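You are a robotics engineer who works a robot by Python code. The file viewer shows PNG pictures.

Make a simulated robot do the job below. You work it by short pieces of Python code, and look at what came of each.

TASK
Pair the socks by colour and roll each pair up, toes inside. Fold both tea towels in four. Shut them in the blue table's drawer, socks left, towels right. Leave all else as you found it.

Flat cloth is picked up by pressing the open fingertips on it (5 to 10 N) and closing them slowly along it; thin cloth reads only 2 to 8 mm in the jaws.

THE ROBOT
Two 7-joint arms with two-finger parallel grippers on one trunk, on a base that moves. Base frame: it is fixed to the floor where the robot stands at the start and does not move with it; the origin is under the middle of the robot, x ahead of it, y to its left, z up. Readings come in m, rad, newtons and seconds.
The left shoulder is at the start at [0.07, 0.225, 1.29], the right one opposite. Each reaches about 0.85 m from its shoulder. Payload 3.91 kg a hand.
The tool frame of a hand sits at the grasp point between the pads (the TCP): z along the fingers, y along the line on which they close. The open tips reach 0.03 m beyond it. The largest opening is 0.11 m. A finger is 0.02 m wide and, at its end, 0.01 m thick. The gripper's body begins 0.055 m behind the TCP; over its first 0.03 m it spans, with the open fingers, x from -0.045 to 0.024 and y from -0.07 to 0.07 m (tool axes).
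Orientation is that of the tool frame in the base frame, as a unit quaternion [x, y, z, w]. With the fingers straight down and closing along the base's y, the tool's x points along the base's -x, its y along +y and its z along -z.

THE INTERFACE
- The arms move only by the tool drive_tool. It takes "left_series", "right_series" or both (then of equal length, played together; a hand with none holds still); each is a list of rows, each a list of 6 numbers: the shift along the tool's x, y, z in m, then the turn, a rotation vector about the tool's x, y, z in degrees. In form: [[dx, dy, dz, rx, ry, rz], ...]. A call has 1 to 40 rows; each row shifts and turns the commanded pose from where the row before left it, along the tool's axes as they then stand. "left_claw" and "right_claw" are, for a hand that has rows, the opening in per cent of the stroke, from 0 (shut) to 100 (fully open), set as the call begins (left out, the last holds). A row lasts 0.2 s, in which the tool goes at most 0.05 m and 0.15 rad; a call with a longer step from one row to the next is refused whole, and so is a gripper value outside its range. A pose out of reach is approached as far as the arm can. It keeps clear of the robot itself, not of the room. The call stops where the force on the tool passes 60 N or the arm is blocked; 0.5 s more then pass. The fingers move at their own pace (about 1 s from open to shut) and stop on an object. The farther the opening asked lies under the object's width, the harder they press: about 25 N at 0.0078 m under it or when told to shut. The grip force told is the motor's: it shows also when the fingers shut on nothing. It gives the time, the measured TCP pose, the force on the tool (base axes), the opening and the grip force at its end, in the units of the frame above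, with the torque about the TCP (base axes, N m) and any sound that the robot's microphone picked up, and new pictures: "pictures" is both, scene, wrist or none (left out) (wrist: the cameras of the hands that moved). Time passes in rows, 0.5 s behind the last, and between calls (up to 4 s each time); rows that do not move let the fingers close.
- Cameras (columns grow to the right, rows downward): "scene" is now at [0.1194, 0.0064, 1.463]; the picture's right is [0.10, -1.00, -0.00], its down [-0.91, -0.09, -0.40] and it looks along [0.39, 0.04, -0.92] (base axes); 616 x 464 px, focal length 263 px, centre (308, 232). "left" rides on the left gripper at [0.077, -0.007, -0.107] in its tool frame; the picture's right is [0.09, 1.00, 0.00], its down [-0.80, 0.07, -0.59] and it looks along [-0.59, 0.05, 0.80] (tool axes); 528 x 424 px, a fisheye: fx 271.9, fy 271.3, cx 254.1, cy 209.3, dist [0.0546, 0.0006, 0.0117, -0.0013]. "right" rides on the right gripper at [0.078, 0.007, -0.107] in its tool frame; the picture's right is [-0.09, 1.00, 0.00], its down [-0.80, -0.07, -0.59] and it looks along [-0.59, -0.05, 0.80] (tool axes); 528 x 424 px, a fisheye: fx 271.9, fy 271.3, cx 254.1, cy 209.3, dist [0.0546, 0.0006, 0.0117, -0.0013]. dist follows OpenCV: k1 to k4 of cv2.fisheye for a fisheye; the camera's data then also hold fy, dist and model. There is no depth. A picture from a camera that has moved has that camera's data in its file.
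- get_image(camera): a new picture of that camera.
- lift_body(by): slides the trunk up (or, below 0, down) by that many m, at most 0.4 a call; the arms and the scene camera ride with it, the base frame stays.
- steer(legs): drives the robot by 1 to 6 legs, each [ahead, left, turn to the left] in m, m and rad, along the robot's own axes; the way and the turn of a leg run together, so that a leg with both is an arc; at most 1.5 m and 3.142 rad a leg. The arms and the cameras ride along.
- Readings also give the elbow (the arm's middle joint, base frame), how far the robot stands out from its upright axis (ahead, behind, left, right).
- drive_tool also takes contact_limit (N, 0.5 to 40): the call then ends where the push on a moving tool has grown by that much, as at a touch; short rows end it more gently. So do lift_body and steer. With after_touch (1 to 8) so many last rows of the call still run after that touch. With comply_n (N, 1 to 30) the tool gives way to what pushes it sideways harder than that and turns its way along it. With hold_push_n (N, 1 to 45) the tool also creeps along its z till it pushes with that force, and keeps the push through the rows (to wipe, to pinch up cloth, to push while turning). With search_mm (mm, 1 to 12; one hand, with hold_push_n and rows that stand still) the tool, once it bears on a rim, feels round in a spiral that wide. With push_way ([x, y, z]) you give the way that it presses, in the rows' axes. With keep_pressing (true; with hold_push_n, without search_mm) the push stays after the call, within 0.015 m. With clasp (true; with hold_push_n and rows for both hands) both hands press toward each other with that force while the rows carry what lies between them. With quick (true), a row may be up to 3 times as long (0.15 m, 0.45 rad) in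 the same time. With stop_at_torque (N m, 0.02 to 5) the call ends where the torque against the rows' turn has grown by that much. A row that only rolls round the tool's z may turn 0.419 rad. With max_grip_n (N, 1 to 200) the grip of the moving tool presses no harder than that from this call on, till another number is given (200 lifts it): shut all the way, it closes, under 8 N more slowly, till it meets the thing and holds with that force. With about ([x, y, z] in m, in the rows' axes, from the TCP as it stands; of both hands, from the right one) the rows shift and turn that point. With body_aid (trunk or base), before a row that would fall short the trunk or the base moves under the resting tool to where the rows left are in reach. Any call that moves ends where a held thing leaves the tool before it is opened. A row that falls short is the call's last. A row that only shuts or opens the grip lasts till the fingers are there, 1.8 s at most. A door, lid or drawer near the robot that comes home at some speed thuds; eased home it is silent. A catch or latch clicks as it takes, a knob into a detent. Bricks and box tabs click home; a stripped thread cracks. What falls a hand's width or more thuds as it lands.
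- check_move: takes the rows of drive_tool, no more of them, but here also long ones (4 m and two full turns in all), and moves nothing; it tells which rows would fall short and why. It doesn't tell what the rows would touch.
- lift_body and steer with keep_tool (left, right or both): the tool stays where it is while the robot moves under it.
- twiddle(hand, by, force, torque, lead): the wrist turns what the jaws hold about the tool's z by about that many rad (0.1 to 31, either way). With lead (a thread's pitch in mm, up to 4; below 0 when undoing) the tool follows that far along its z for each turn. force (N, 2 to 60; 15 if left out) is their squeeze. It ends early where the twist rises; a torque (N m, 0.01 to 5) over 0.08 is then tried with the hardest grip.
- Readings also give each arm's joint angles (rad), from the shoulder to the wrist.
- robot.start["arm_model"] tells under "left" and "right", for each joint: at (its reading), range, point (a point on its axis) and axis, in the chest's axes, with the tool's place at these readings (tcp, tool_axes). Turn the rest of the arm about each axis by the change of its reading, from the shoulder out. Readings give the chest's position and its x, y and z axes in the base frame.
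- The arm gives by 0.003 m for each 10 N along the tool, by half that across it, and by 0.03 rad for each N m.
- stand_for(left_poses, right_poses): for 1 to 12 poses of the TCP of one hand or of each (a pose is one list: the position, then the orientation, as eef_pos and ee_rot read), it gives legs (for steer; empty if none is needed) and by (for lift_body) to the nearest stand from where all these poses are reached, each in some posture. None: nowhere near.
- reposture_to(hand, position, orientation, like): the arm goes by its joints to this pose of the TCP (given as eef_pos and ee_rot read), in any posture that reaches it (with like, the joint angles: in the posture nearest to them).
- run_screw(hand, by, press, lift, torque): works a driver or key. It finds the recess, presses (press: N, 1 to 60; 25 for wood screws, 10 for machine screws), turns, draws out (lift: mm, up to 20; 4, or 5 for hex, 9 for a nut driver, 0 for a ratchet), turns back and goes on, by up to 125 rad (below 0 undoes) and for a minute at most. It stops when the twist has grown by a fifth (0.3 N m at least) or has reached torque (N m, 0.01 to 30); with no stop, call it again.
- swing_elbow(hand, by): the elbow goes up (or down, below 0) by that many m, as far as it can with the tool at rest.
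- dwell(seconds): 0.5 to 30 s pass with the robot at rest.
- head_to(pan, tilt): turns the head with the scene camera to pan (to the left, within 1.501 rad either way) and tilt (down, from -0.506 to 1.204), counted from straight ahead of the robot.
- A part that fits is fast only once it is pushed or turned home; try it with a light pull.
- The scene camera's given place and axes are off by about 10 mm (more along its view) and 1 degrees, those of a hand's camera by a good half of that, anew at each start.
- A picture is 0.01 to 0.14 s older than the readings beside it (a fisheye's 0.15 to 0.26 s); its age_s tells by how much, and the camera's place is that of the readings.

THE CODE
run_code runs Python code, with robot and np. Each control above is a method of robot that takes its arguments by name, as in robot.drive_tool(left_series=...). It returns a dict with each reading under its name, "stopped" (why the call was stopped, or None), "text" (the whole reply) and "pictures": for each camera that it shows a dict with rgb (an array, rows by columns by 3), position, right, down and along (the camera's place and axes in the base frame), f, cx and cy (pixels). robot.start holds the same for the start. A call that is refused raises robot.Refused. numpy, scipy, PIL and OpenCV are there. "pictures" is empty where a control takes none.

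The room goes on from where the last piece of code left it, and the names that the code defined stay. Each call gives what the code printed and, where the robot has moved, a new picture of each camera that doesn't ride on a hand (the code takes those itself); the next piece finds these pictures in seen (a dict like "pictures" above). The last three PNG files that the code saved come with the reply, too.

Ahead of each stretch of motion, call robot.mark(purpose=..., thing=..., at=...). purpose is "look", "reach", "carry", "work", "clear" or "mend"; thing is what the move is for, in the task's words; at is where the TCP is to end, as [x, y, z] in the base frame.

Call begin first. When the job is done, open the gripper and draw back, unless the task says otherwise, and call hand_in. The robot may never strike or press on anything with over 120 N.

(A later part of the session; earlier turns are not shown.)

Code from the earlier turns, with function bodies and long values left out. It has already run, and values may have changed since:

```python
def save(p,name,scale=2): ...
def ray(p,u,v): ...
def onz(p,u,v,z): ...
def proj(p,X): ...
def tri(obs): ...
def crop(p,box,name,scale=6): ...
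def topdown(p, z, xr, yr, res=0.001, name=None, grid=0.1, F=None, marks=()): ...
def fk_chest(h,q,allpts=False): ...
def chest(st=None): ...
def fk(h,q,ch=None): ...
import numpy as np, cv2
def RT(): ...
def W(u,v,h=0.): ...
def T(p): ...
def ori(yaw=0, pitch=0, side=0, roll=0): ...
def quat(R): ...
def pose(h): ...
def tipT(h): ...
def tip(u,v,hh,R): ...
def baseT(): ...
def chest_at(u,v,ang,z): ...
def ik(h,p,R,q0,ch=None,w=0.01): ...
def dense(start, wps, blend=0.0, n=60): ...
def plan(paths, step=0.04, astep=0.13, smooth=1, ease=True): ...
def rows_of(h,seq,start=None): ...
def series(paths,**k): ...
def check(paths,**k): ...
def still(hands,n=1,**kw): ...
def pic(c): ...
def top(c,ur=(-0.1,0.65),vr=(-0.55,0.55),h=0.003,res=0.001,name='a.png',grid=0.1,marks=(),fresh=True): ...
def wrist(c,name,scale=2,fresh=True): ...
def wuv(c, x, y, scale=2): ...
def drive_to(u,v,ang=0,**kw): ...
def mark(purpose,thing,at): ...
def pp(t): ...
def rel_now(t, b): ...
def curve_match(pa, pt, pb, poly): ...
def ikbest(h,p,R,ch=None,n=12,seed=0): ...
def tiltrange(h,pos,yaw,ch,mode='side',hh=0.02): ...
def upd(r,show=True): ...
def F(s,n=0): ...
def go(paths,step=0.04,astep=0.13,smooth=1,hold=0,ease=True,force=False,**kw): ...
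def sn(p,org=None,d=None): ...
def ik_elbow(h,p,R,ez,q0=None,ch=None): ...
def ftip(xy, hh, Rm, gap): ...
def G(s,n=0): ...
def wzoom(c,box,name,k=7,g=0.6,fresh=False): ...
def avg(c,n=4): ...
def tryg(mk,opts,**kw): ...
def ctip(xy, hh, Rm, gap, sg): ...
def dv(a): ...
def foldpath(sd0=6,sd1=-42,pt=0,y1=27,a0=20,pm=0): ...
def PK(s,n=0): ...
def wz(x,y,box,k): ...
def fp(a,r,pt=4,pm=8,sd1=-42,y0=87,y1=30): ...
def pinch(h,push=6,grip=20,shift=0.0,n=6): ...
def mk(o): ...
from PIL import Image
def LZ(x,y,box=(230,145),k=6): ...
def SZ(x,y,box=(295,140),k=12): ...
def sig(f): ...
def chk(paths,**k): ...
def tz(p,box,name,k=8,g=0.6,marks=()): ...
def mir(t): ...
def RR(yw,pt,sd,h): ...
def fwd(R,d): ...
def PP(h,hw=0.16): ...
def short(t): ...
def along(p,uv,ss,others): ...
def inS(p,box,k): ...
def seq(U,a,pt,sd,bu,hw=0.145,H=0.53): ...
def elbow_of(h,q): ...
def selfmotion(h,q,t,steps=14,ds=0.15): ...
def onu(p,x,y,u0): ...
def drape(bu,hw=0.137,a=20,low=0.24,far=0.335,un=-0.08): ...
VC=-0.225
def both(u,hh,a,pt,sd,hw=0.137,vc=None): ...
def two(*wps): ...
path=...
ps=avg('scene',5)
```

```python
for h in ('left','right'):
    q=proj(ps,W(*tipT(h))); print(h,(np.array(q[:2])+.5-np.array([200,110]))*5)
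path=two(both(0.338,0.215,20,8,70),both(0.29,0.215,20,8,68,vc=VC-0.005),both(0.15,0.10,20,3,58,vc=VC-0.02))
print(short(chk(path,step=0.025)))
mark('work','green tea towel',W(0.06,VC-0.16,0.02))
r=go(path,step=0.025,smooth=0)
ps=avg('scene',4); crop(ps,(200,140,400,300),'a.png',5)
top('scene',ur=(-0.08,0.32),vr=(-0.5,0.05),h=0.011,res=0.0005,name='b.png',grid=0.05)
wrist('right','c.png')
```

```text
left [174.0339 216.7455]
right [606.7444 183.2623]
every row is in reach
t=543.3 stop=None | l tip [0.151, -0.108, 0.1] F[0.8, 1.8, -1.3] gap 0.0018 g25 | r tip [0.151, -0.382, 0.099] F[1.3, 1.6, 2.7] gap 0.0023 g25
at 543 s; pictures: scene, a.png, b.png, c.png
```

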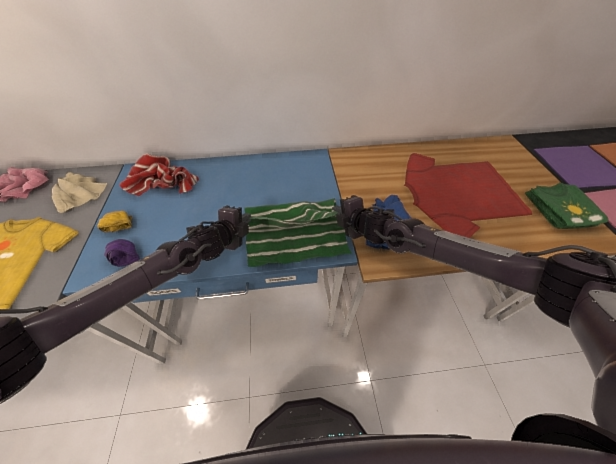

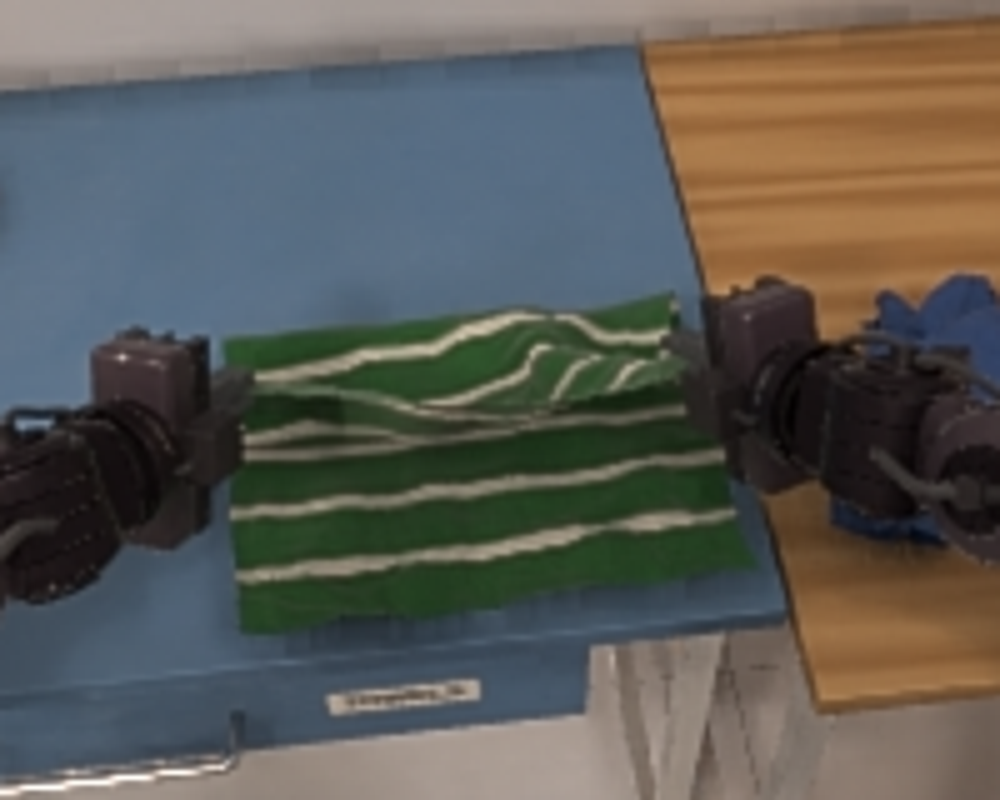

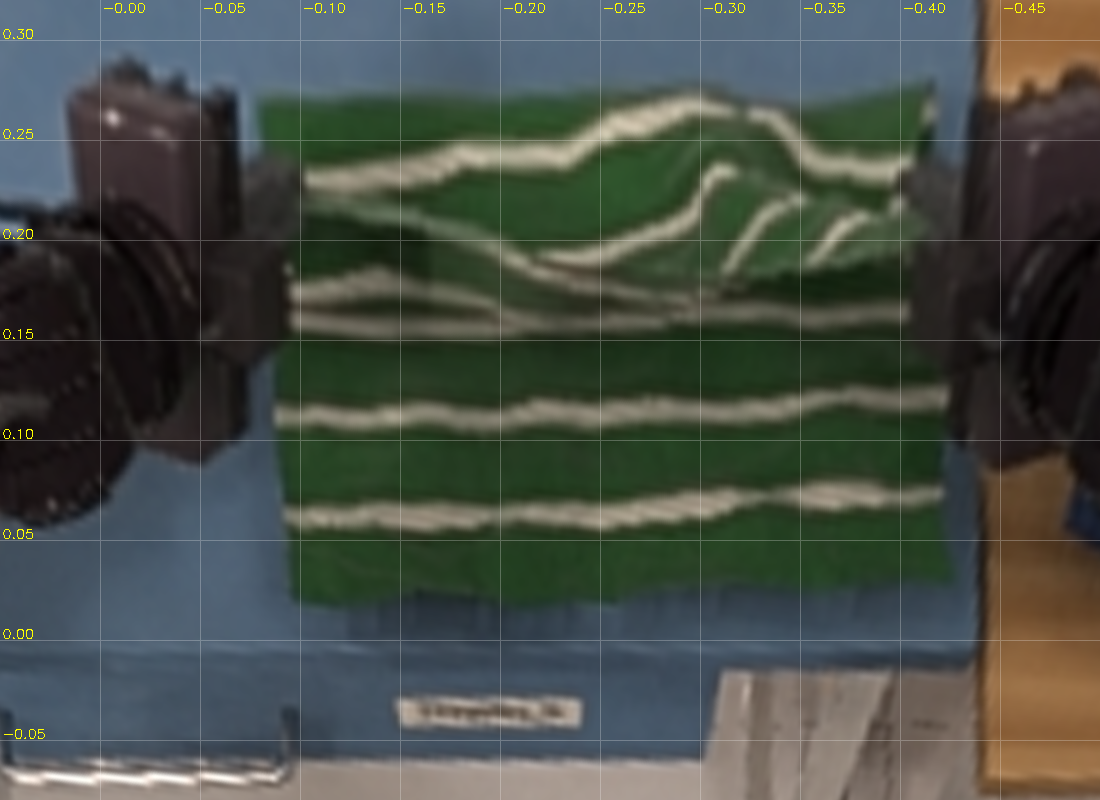

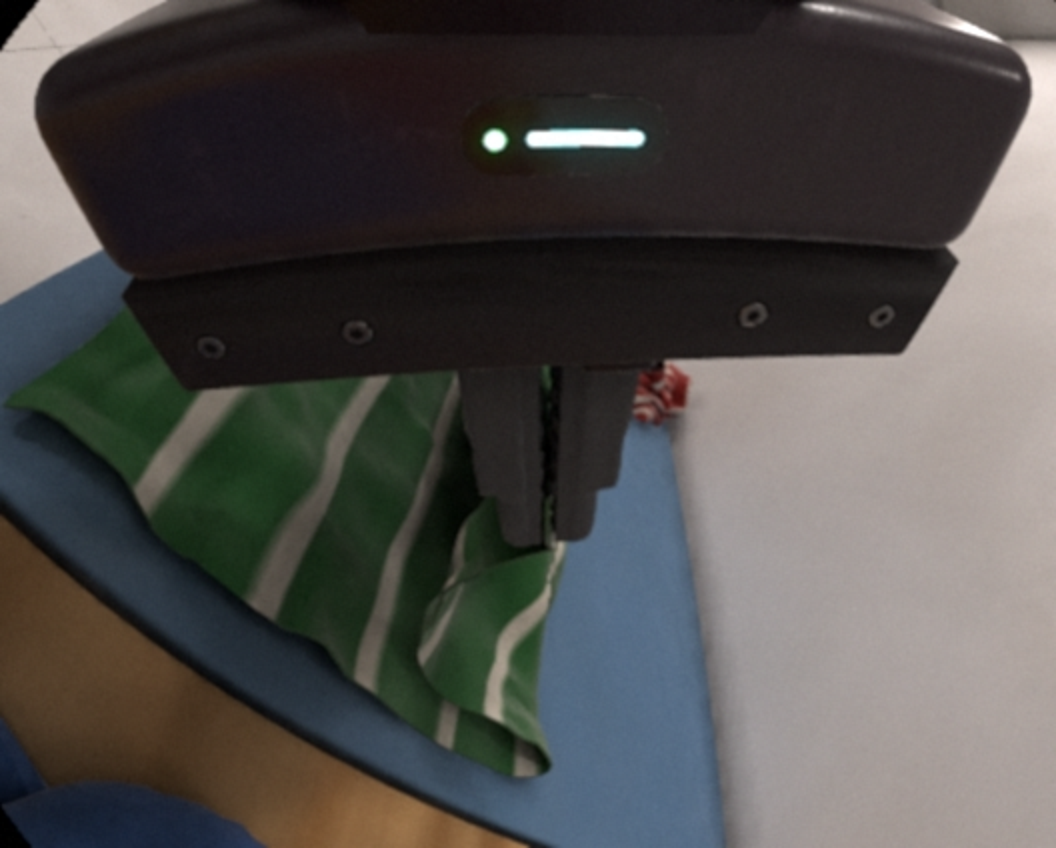

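```python
pr=avg('right',3); pl=avg('left',3)
wrist('left','a.png')
top('left',ur=(-0.03,0.32),vr=(-0.25,0.0),h=0.012,res=0.0004,name='b.png',grid=0.05)
top('right',ur=(-0.03,0.32),vr=(-0.48,-0.23),h=0.012,res=0.0004,name='c.png',grid=0.05)
X,res=tri([(pr,*wuv('right',5,403)),(ps,*SZ(757,567,(200,140),5))]); print(T(X),res)
```

```text
[ 0.0307 -0.4237  0.0128] [array([ 5.4, -0. ]), array([-0.7, -0.5])]
at 543 s; pictures: a.png, b.png, c.png
```

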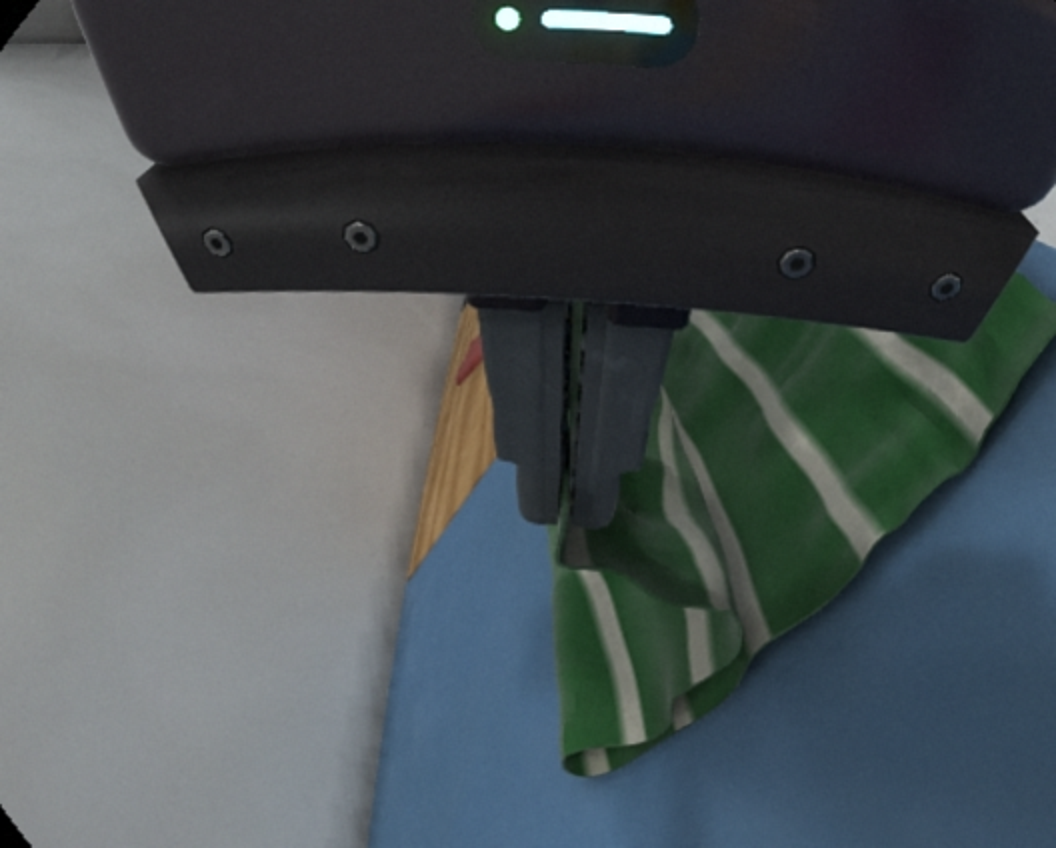

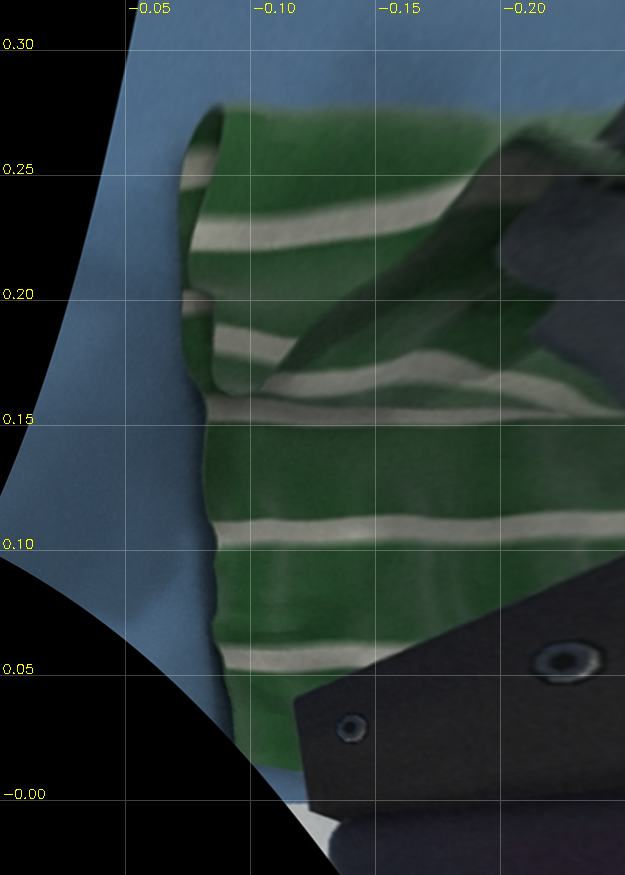

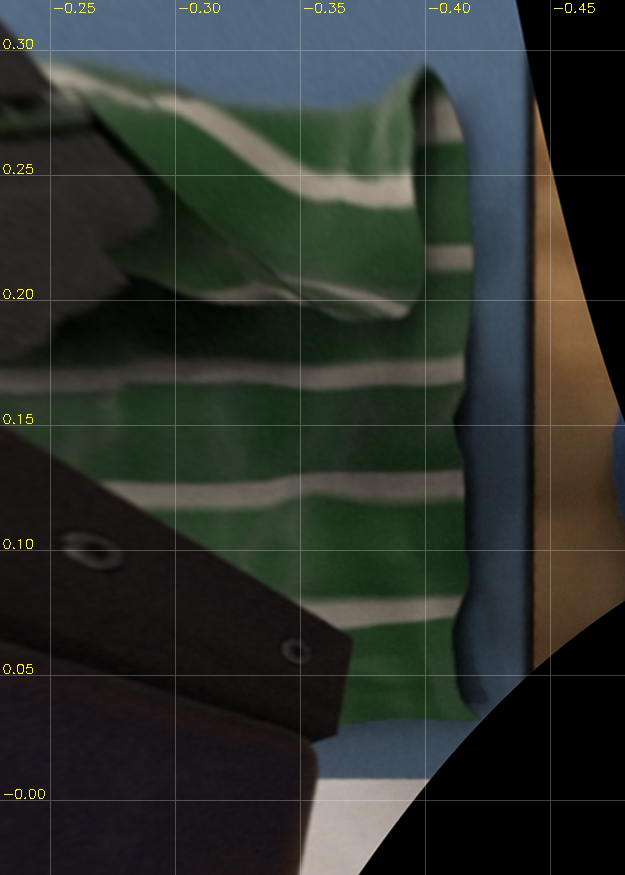

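```python
RL=ori(-110,0,48); RRt=ori(110,0,-48)
path={'left':[tip(0.075,-0.114,0.05,ori(-110,0,52)),tip(0.037,-0.116,0.026,RL)],'right':[tip(0.085,-0.402,0.05,ori(110,0,-52)),tip(0.049,-0.406,0.026,RRt)]}
print(short(chk(path,step=0.02)))
r=go(path,step=0.02)
ps=avg('scene',4); crop(ps,(200,170,400,300),'a.png',5)
wrist('left','b.png');wrist('right','c.png')
```

```text
every row is in reach
t=545.2 stop=None | l tip [0.036, -0.116, 0.026] F[0.4, -1.1, 2.0] gap 0.0018 g25 | r tip [0.048, -0.406, 0.026] F[0.9, 4.7, 3.2] gap 0.0023 g25
at 545 s; pictures: scene, a.png, b.png, c.png
```

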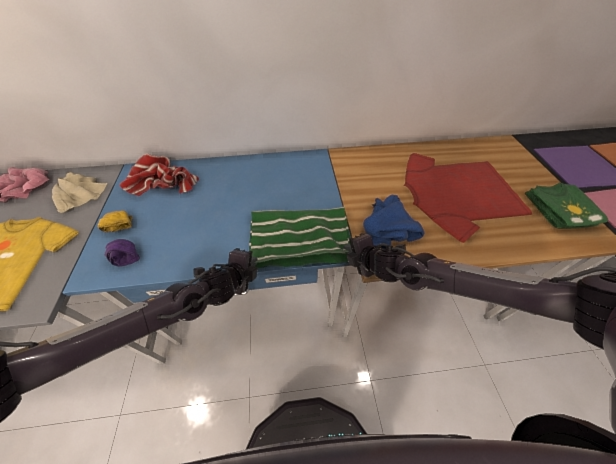

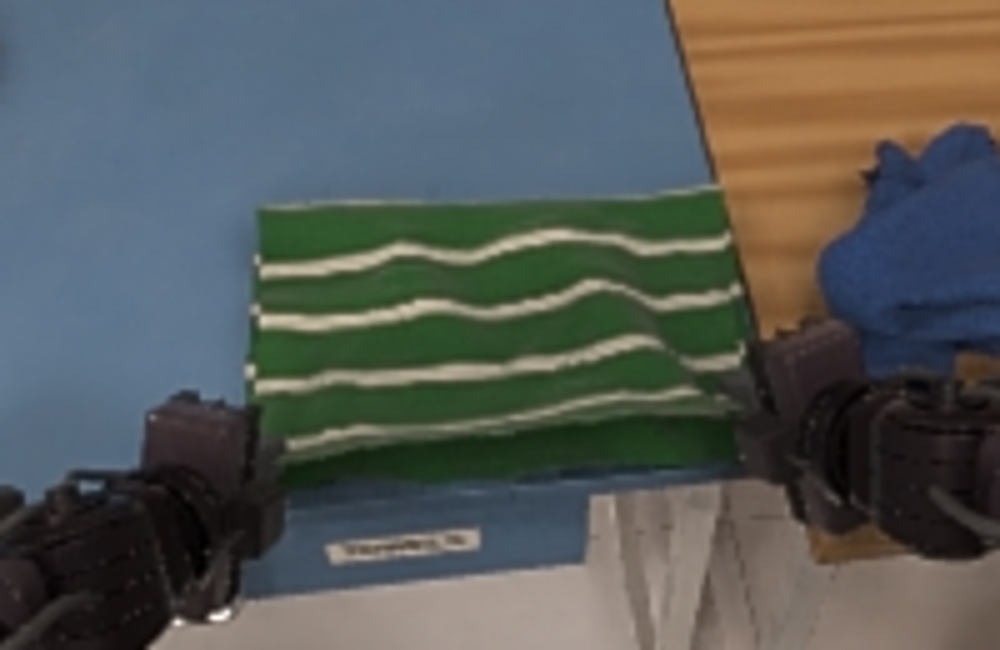

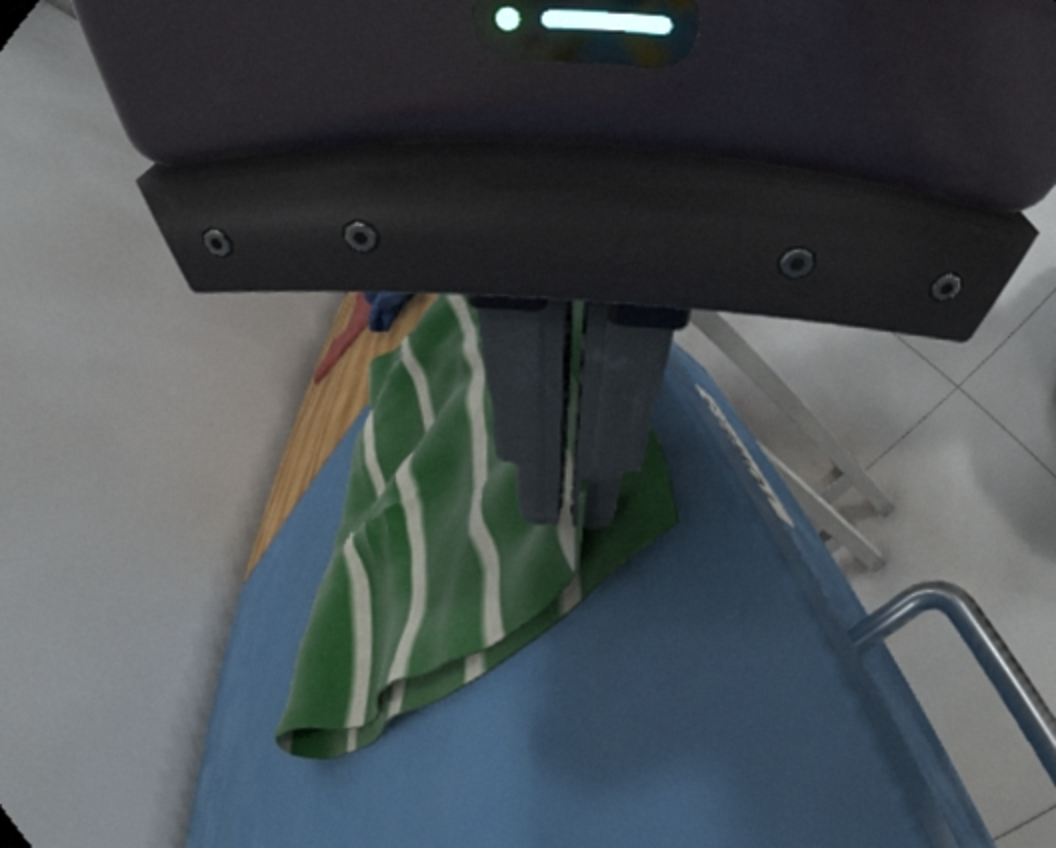

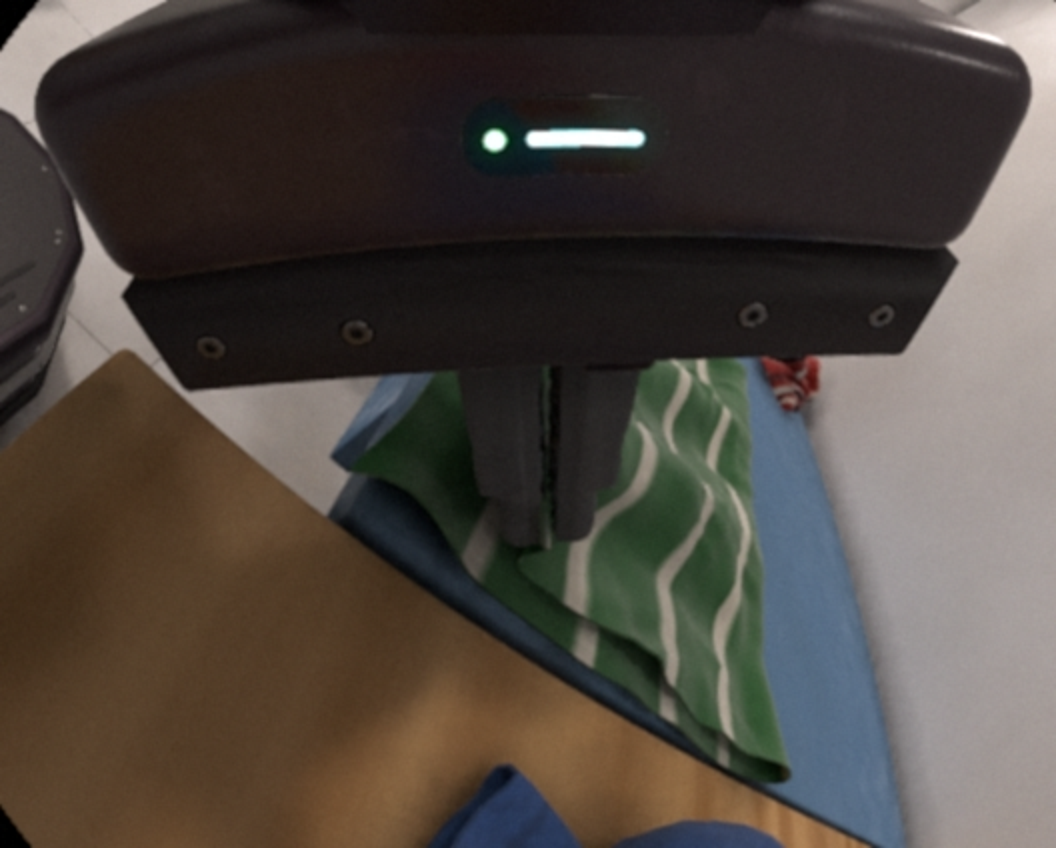

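```python
pr=avg('right',5); pl=avg('left',5)
tz(pr,(160,180,380,380),'c.png',5,0.5); tz(pl,(180,170,380,370),'b.png',5,0.55)
top('scene',ur=(-0.08,0.32),vr=(-0.5,0.05),h=0.014,res=0.0005,name='a.png',grid=0.05)
```

```text
at 545 s; pictures: c.png, b.png, a.png
```

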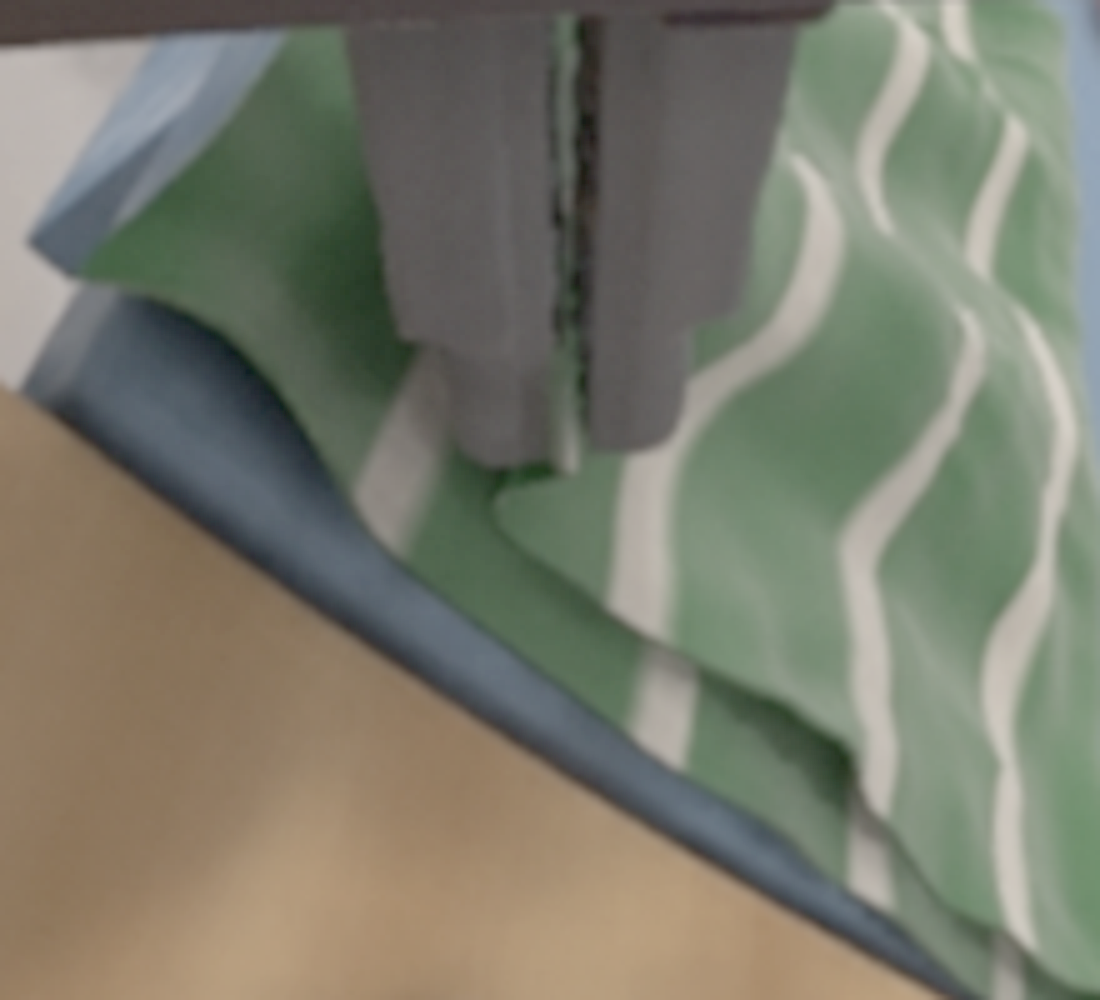

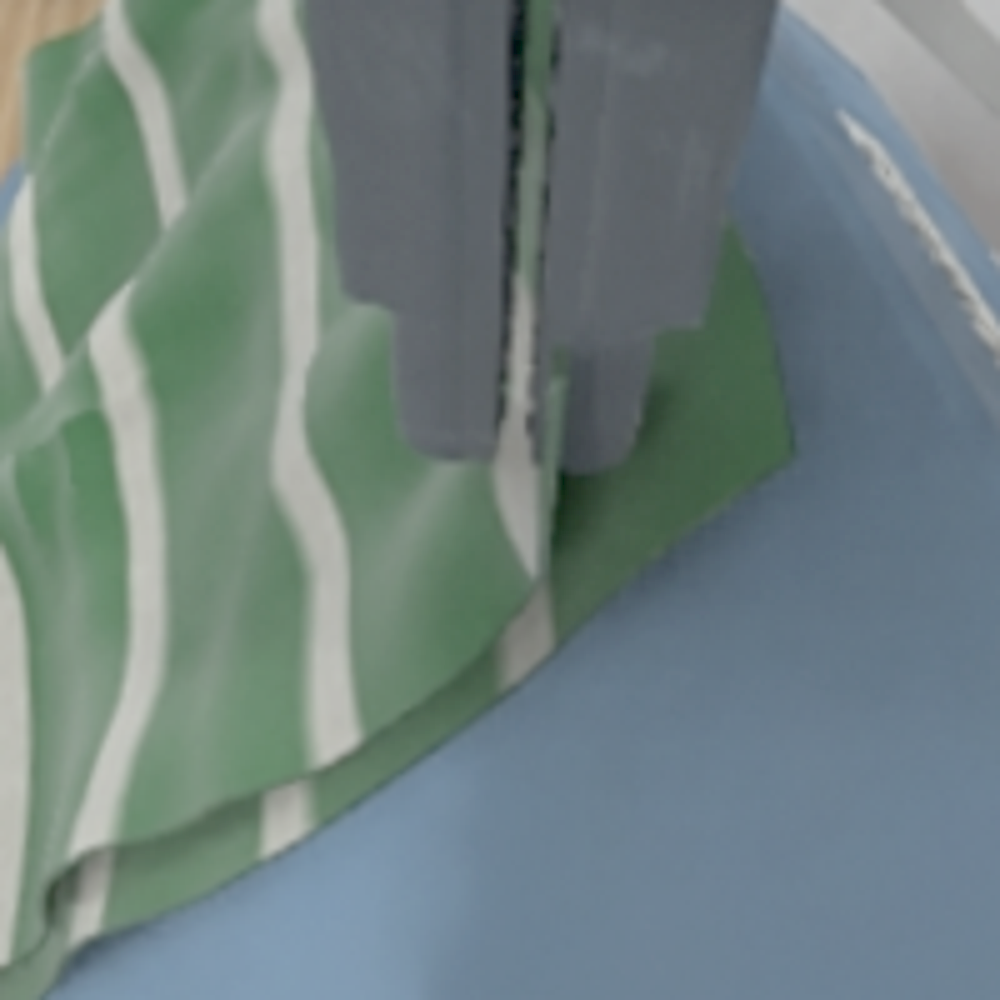

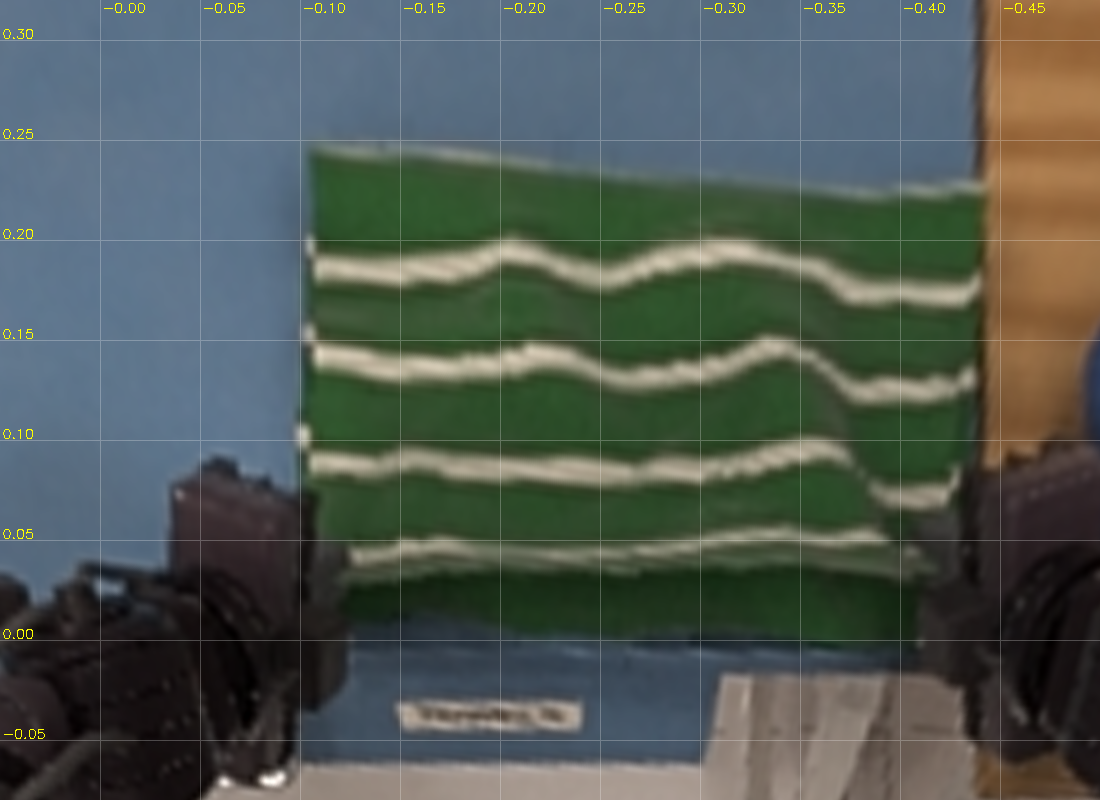

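```python
mark('clear','green tea towel',W(-0.03,-0.42,0.08))
def shifted(h,d,R=None):
    p,R0=pose(h); return (p+np.array(W(*d))-np.array(W(0,0,0)),R0 if R is None else R)
P_={}
for h,sg in (('left',1),('right',-1)):
    P_[h]=[shifted(h,(0.002,0,0.002)),shifted(h,(0.004,-sg*0.001,0.005)),shifted(h,(0.004,-sg*0.001,0.006))]
r=go(P_,step=0.0025,smooth=0,hold=2,left_claw=16,right_claw=16)
for h,sg in (('left',1),('right',-1)):
    P_[h]=[shifted(h,(-0.025,sg*0.008,0.0)),shifted(h,(-0.05,sg*0.016,0.008)),shifted(h,(-0.075,sg*0.025,0.06))]
r=go(P_,step=0.012)
top('scene',ur=(-0.08,0.32),vr=(-0.5,0.05),h=0.014,res=0.0005,name='a.png',grid=0.05)
wrist('left','b.png');wrist('right','c.png')
```

```text
t=546.7 stop=None | l tip [0.041, -0.116, 0.032] F[0.5, 1.3, 0.2] gap 0.0179 g0 | r tip [0.052, -0.406, 0.032] F[-0.3, 2.8, 2.1] gap 0.0174 g0
    {'left_mean force': [0.06, 1.43, 0.17], 'right_mean force': [-0.25, 2.36, 2.05]}
t=549.6 stop=None | l tip [-0.034, -0.092, 0.092] F[3.6, 1.9, 1.5] gap 0.0179 g0 | r tip [-0.023, -0.431, 0.093] F[1.7, 3.8, 3.0] gap 0.0174 g0
at 550 s; pictures: scene, a.png, b.png, c.png
```

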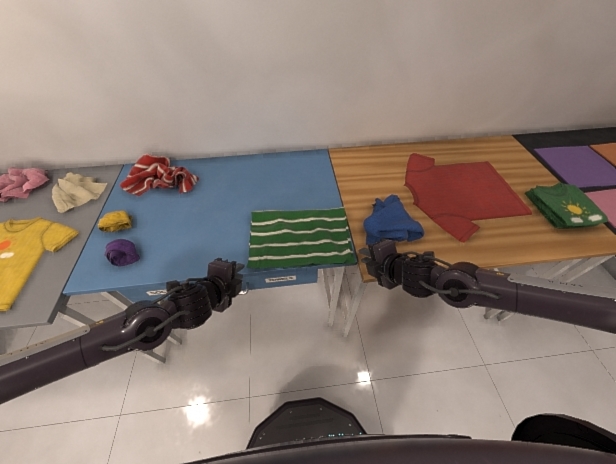

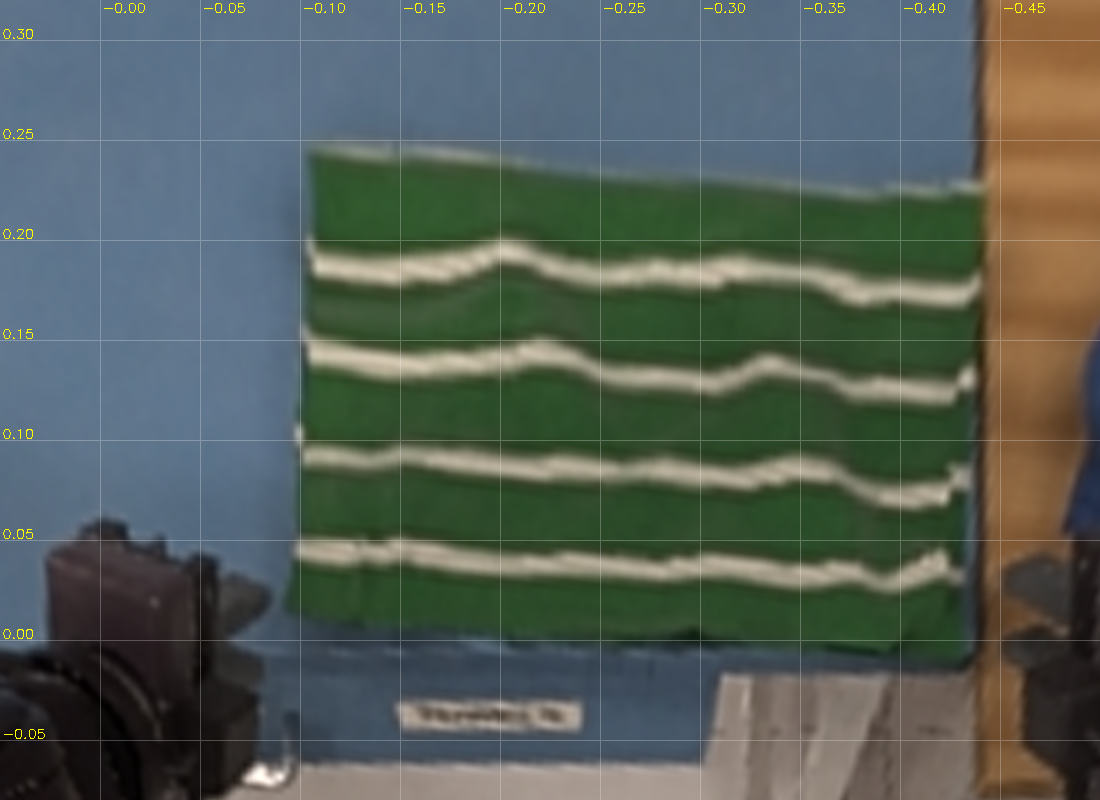

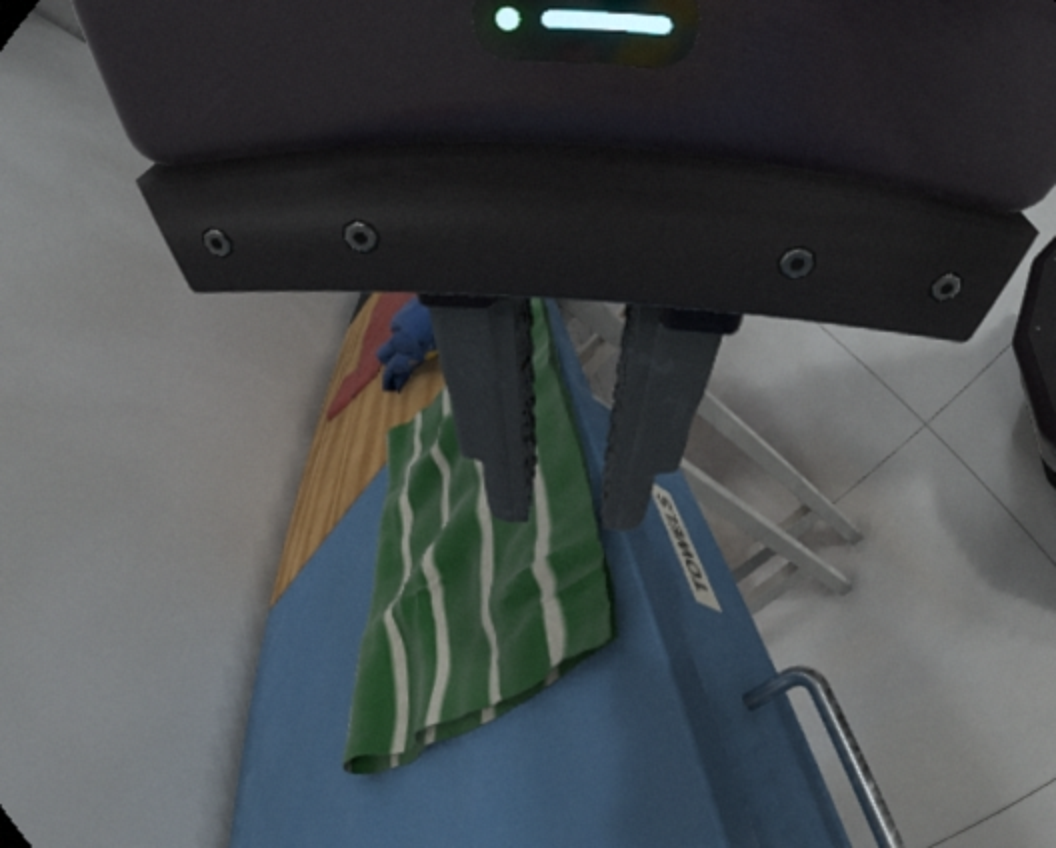

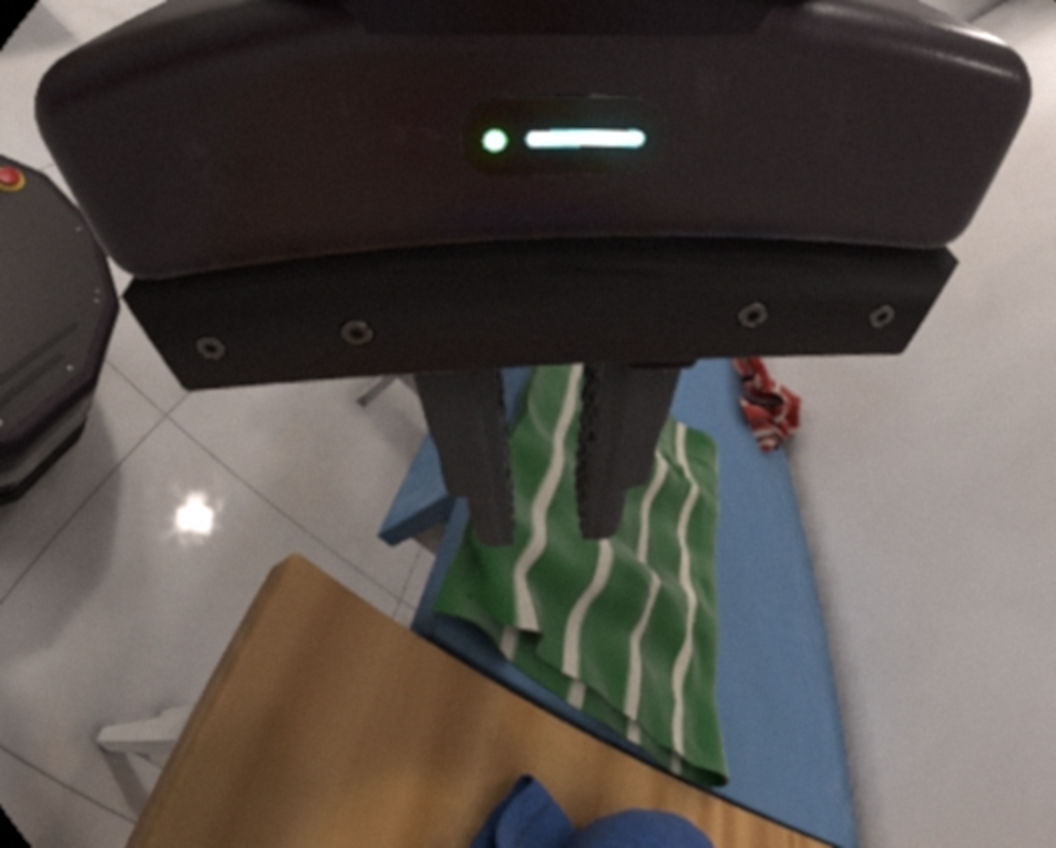

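```python
pr=avg('right',6); pl=avg('left',6)
tz(pr,(200,250,320,360),'c.png',9,0.5); tz(pl,(160,260,330,400),'b.png',6,0.55)
ps=avg('scene',8); crop(ps,(320,235,365,275),'a.png',20)
```

```text
at 550 s; pictures: c.png, b.png, a.png
```

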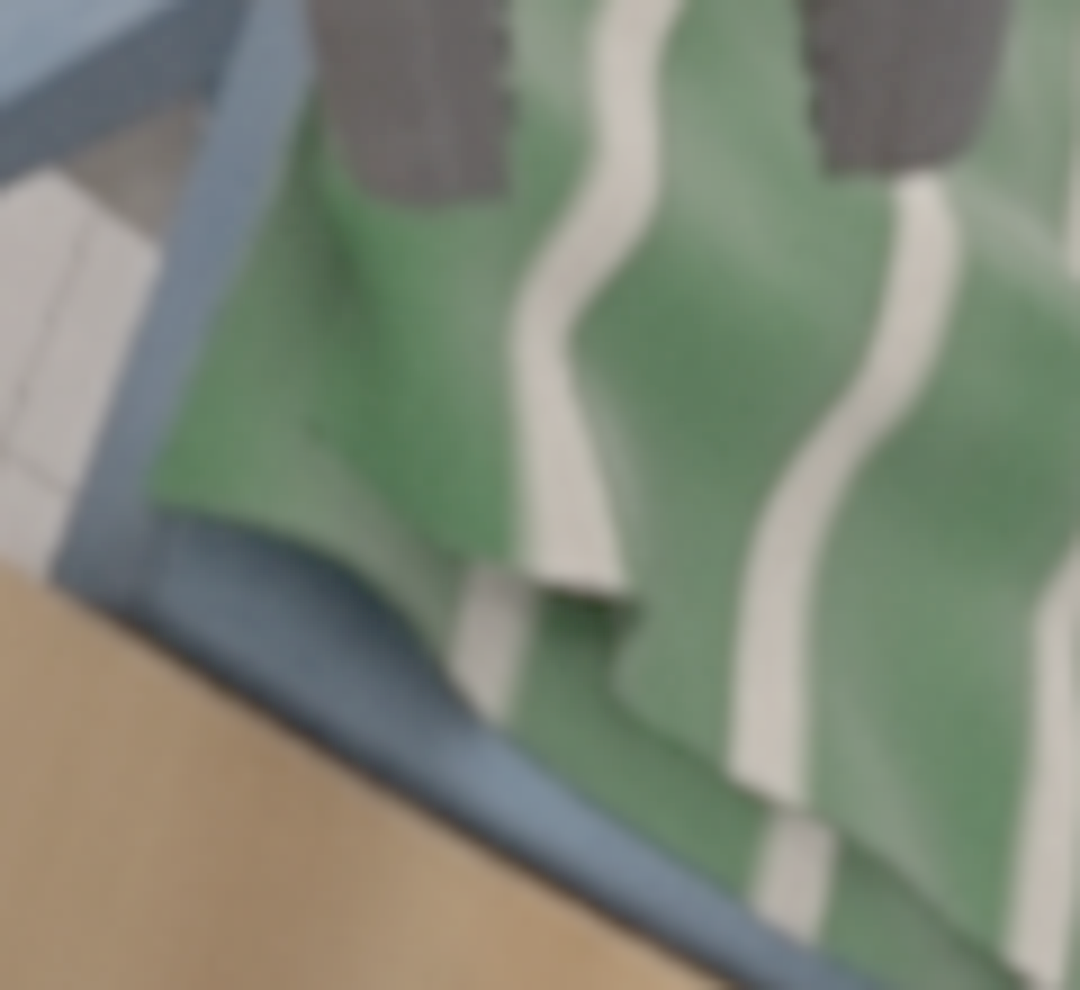

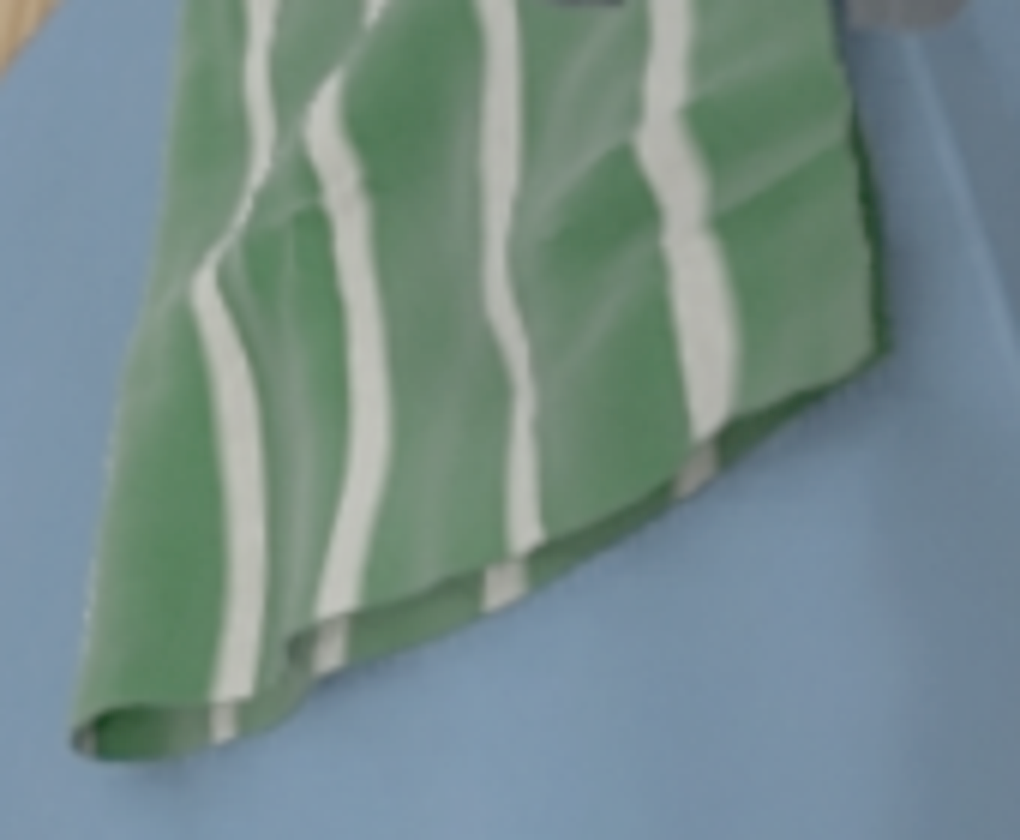

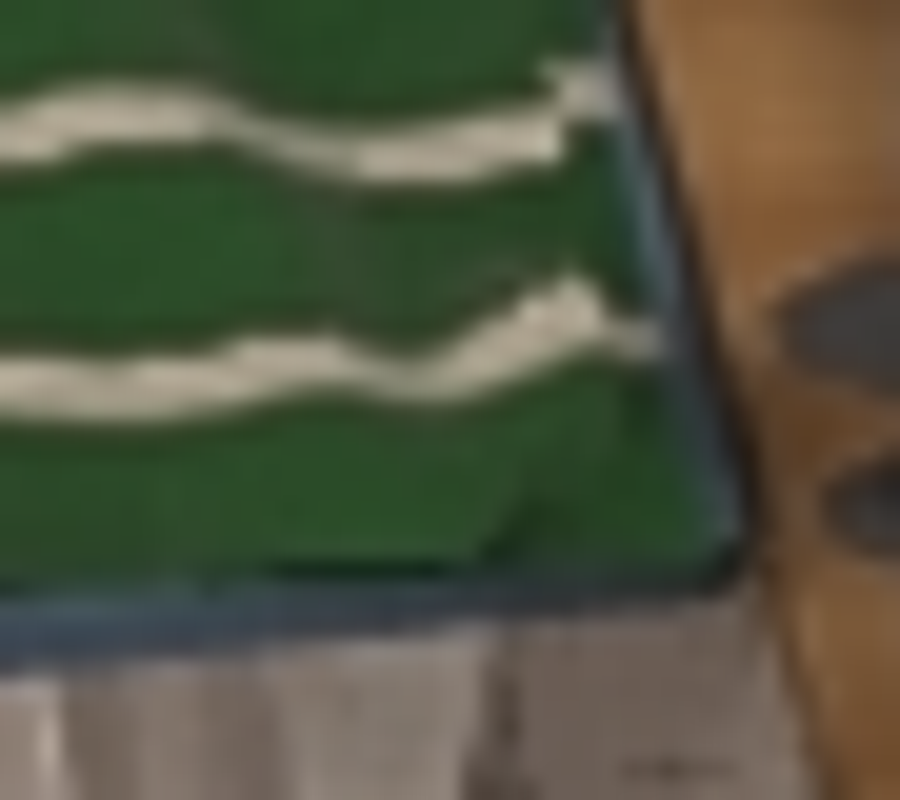

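```python
def plan2(A=(0.032,-0.108),Bc=(0.218,-0.113),vc=-0.29,yl=-180,yr=0,pl_=-10,pr_=8,a=15,hw=0.093,un=-0.03):
    L=[tip(0.12,-0.06,0.16,ori(-140,0,20)),tip(Bc[0],Bc[1],0.07,ori(yl,pl_,0)),tip(Bc[0],Bc[1],0.014,ori(yl,pl_,0))]
    Rr=[tip(0.0,-0.27,0.15,ori(55,5,-20)),tip(A[0],A[1],0.07,ori(yr,pr_,0)),tip(A[0],A[1],0.014,ori(yr,pr_,0))]
    for ang,c,hh,sd in [(0,(0.135,-0.16),0.16,15),(45,(0.12,-0.22),0.29,35),(90,(0.05,vc),0.36,50)]:
        d=np.array([np.cos(np.radians(ang)),np.sin(np.radians(ang))])*hw; f=ang/90
        L.append(tip(c[0]+d[0],c[1]+d[1],hh,ori(yl+(-90-a-yl)*f,pl_*(1-f)+8*f,sd)))
        Rr.append(tip(c[0]-d[0],c[1]-d[1],hh,ori(yr+(90+a-yr)*f,pr_*(1-f)+8*f,-sd)))
    for u,hh,pt,sd in [(un,0.32,8,50),(un,0.25,8,50),(0.10,0.19,8,55),(0.25,0.15,5,60),(0.12,0.13,3,52),(0.05,0.03,0,48)]:
        L.append(tip(u,vc+hw,hh,ori(-90-a,pt,sd))); Rr.append(tip(u,vc-hw,hh,ori(90+a,pt,-sd)))
    return {'left':L,'right':Rr}
def relp(path,b): return {h:[rel_now(t,b) for t in path[h]] for h in path}
def cut(path,i,j): return {h:path[h][i:j] for h in path}
for b in [(-0.36,-0.17,0),(-0.40,-0.2,0),(-0.43,-0.2,0),(-0.40,-0.22,10),(-0.38,-0.28,20)]:
    pth=relp(plan2(),b)
    print(b,'grasp:',short(chk(cut(pth,0,3),step=0.05,astep=0.15))[:300]); print('   lift:',short(chk(cut(pth,0,6),step=0.06,astep=0.18))[:300])
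```

```text
(-0.36, -0.17, 0) grasp: every row is in reach
   lift: right hand would fall short: row 14, 15, 16, 17, 18, 19, 23, 24, 25, 26 (row 14: joint 5, 7 at its end (1 is at the shoulder); short by 0.016 m and 0.035 rad; the last pose is in reach with the trunk moved by 0.1 m; with body_aid the robot looks for a place from which the rows are in reach)
(-0.4, -0.2, 0) grasp: every row is in reach
   lift: right hand would fall short: row 15, 16, 24, 25, 26 (row 15: joint 5, 7 at its end (1 is at the shoulder); short by 0.028 m and 0.052 rad; the last pose is in reach with the trunk moved by 0.05 m; with body_aid the robot looks for a place from which the rows are in reach)
(-0.43, -0.2, 0) grasp: left hand would fall short: row 16 (row 16: the arm would meet the other arm; short by 0.014 m and 0.0 rad) | right hand would fall short: row 16 (row 16: the arm would meet the other arm; short by 0.009 m and 0.0 rad; the last pose is in reach with the trunk moved by -0.05 m; with body_aid the robo
   lift: every row is in reach
(-0.4, -0.22, 10) grasp: left hand would fall short: row 16 (row 16: the arm would meet the other arm; short by 0.01 m and 0.017 rad) | right hand would fall short: row 16 (row 16: the arm would meet the other arm; short by 0.012 m and 0.017 rad)
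   lift: left hand would fall short: row 13 (row 13: the arm would meet the other arm; short by 0.007 m and 0.017 rad) | right hand would fall short: row 15, 16, 17, 18, 19, 20, 24, 25, 26, 27 (row 15: joint 5, 7 at its end (1 is at the shoulder); short by 0.016 m and 0.035 rad; the last pose is in reach wit
(-0.38, -0.28, 20) grasp: left hand would fall short: row 16 (row 16: the arm would meet the other arm; short by 0.008 m and 0.035 rad; the last pose is in reach with the trunk moved by -0.1 m; with body_aid the robot looks for a place from which the rows are in reach) | right hand would fall short: row 15, 16 (row 15: joint
   lift: left hand would fall short: row 14, 15, 23 (row 14: the arm would meet the other arm; short by 0.027 m and 0.087 rad) | right hand would fall short: row 12, 13, 16, 17, 18, 19, 20, 21, 22, 23, 24, 25, 26, 27, 28 (row 12: joint 5, 7 at its end (1 is at the shoulder); short by 0.016 m and 0.087 rad; t
at 550 s; pictures: scene
```

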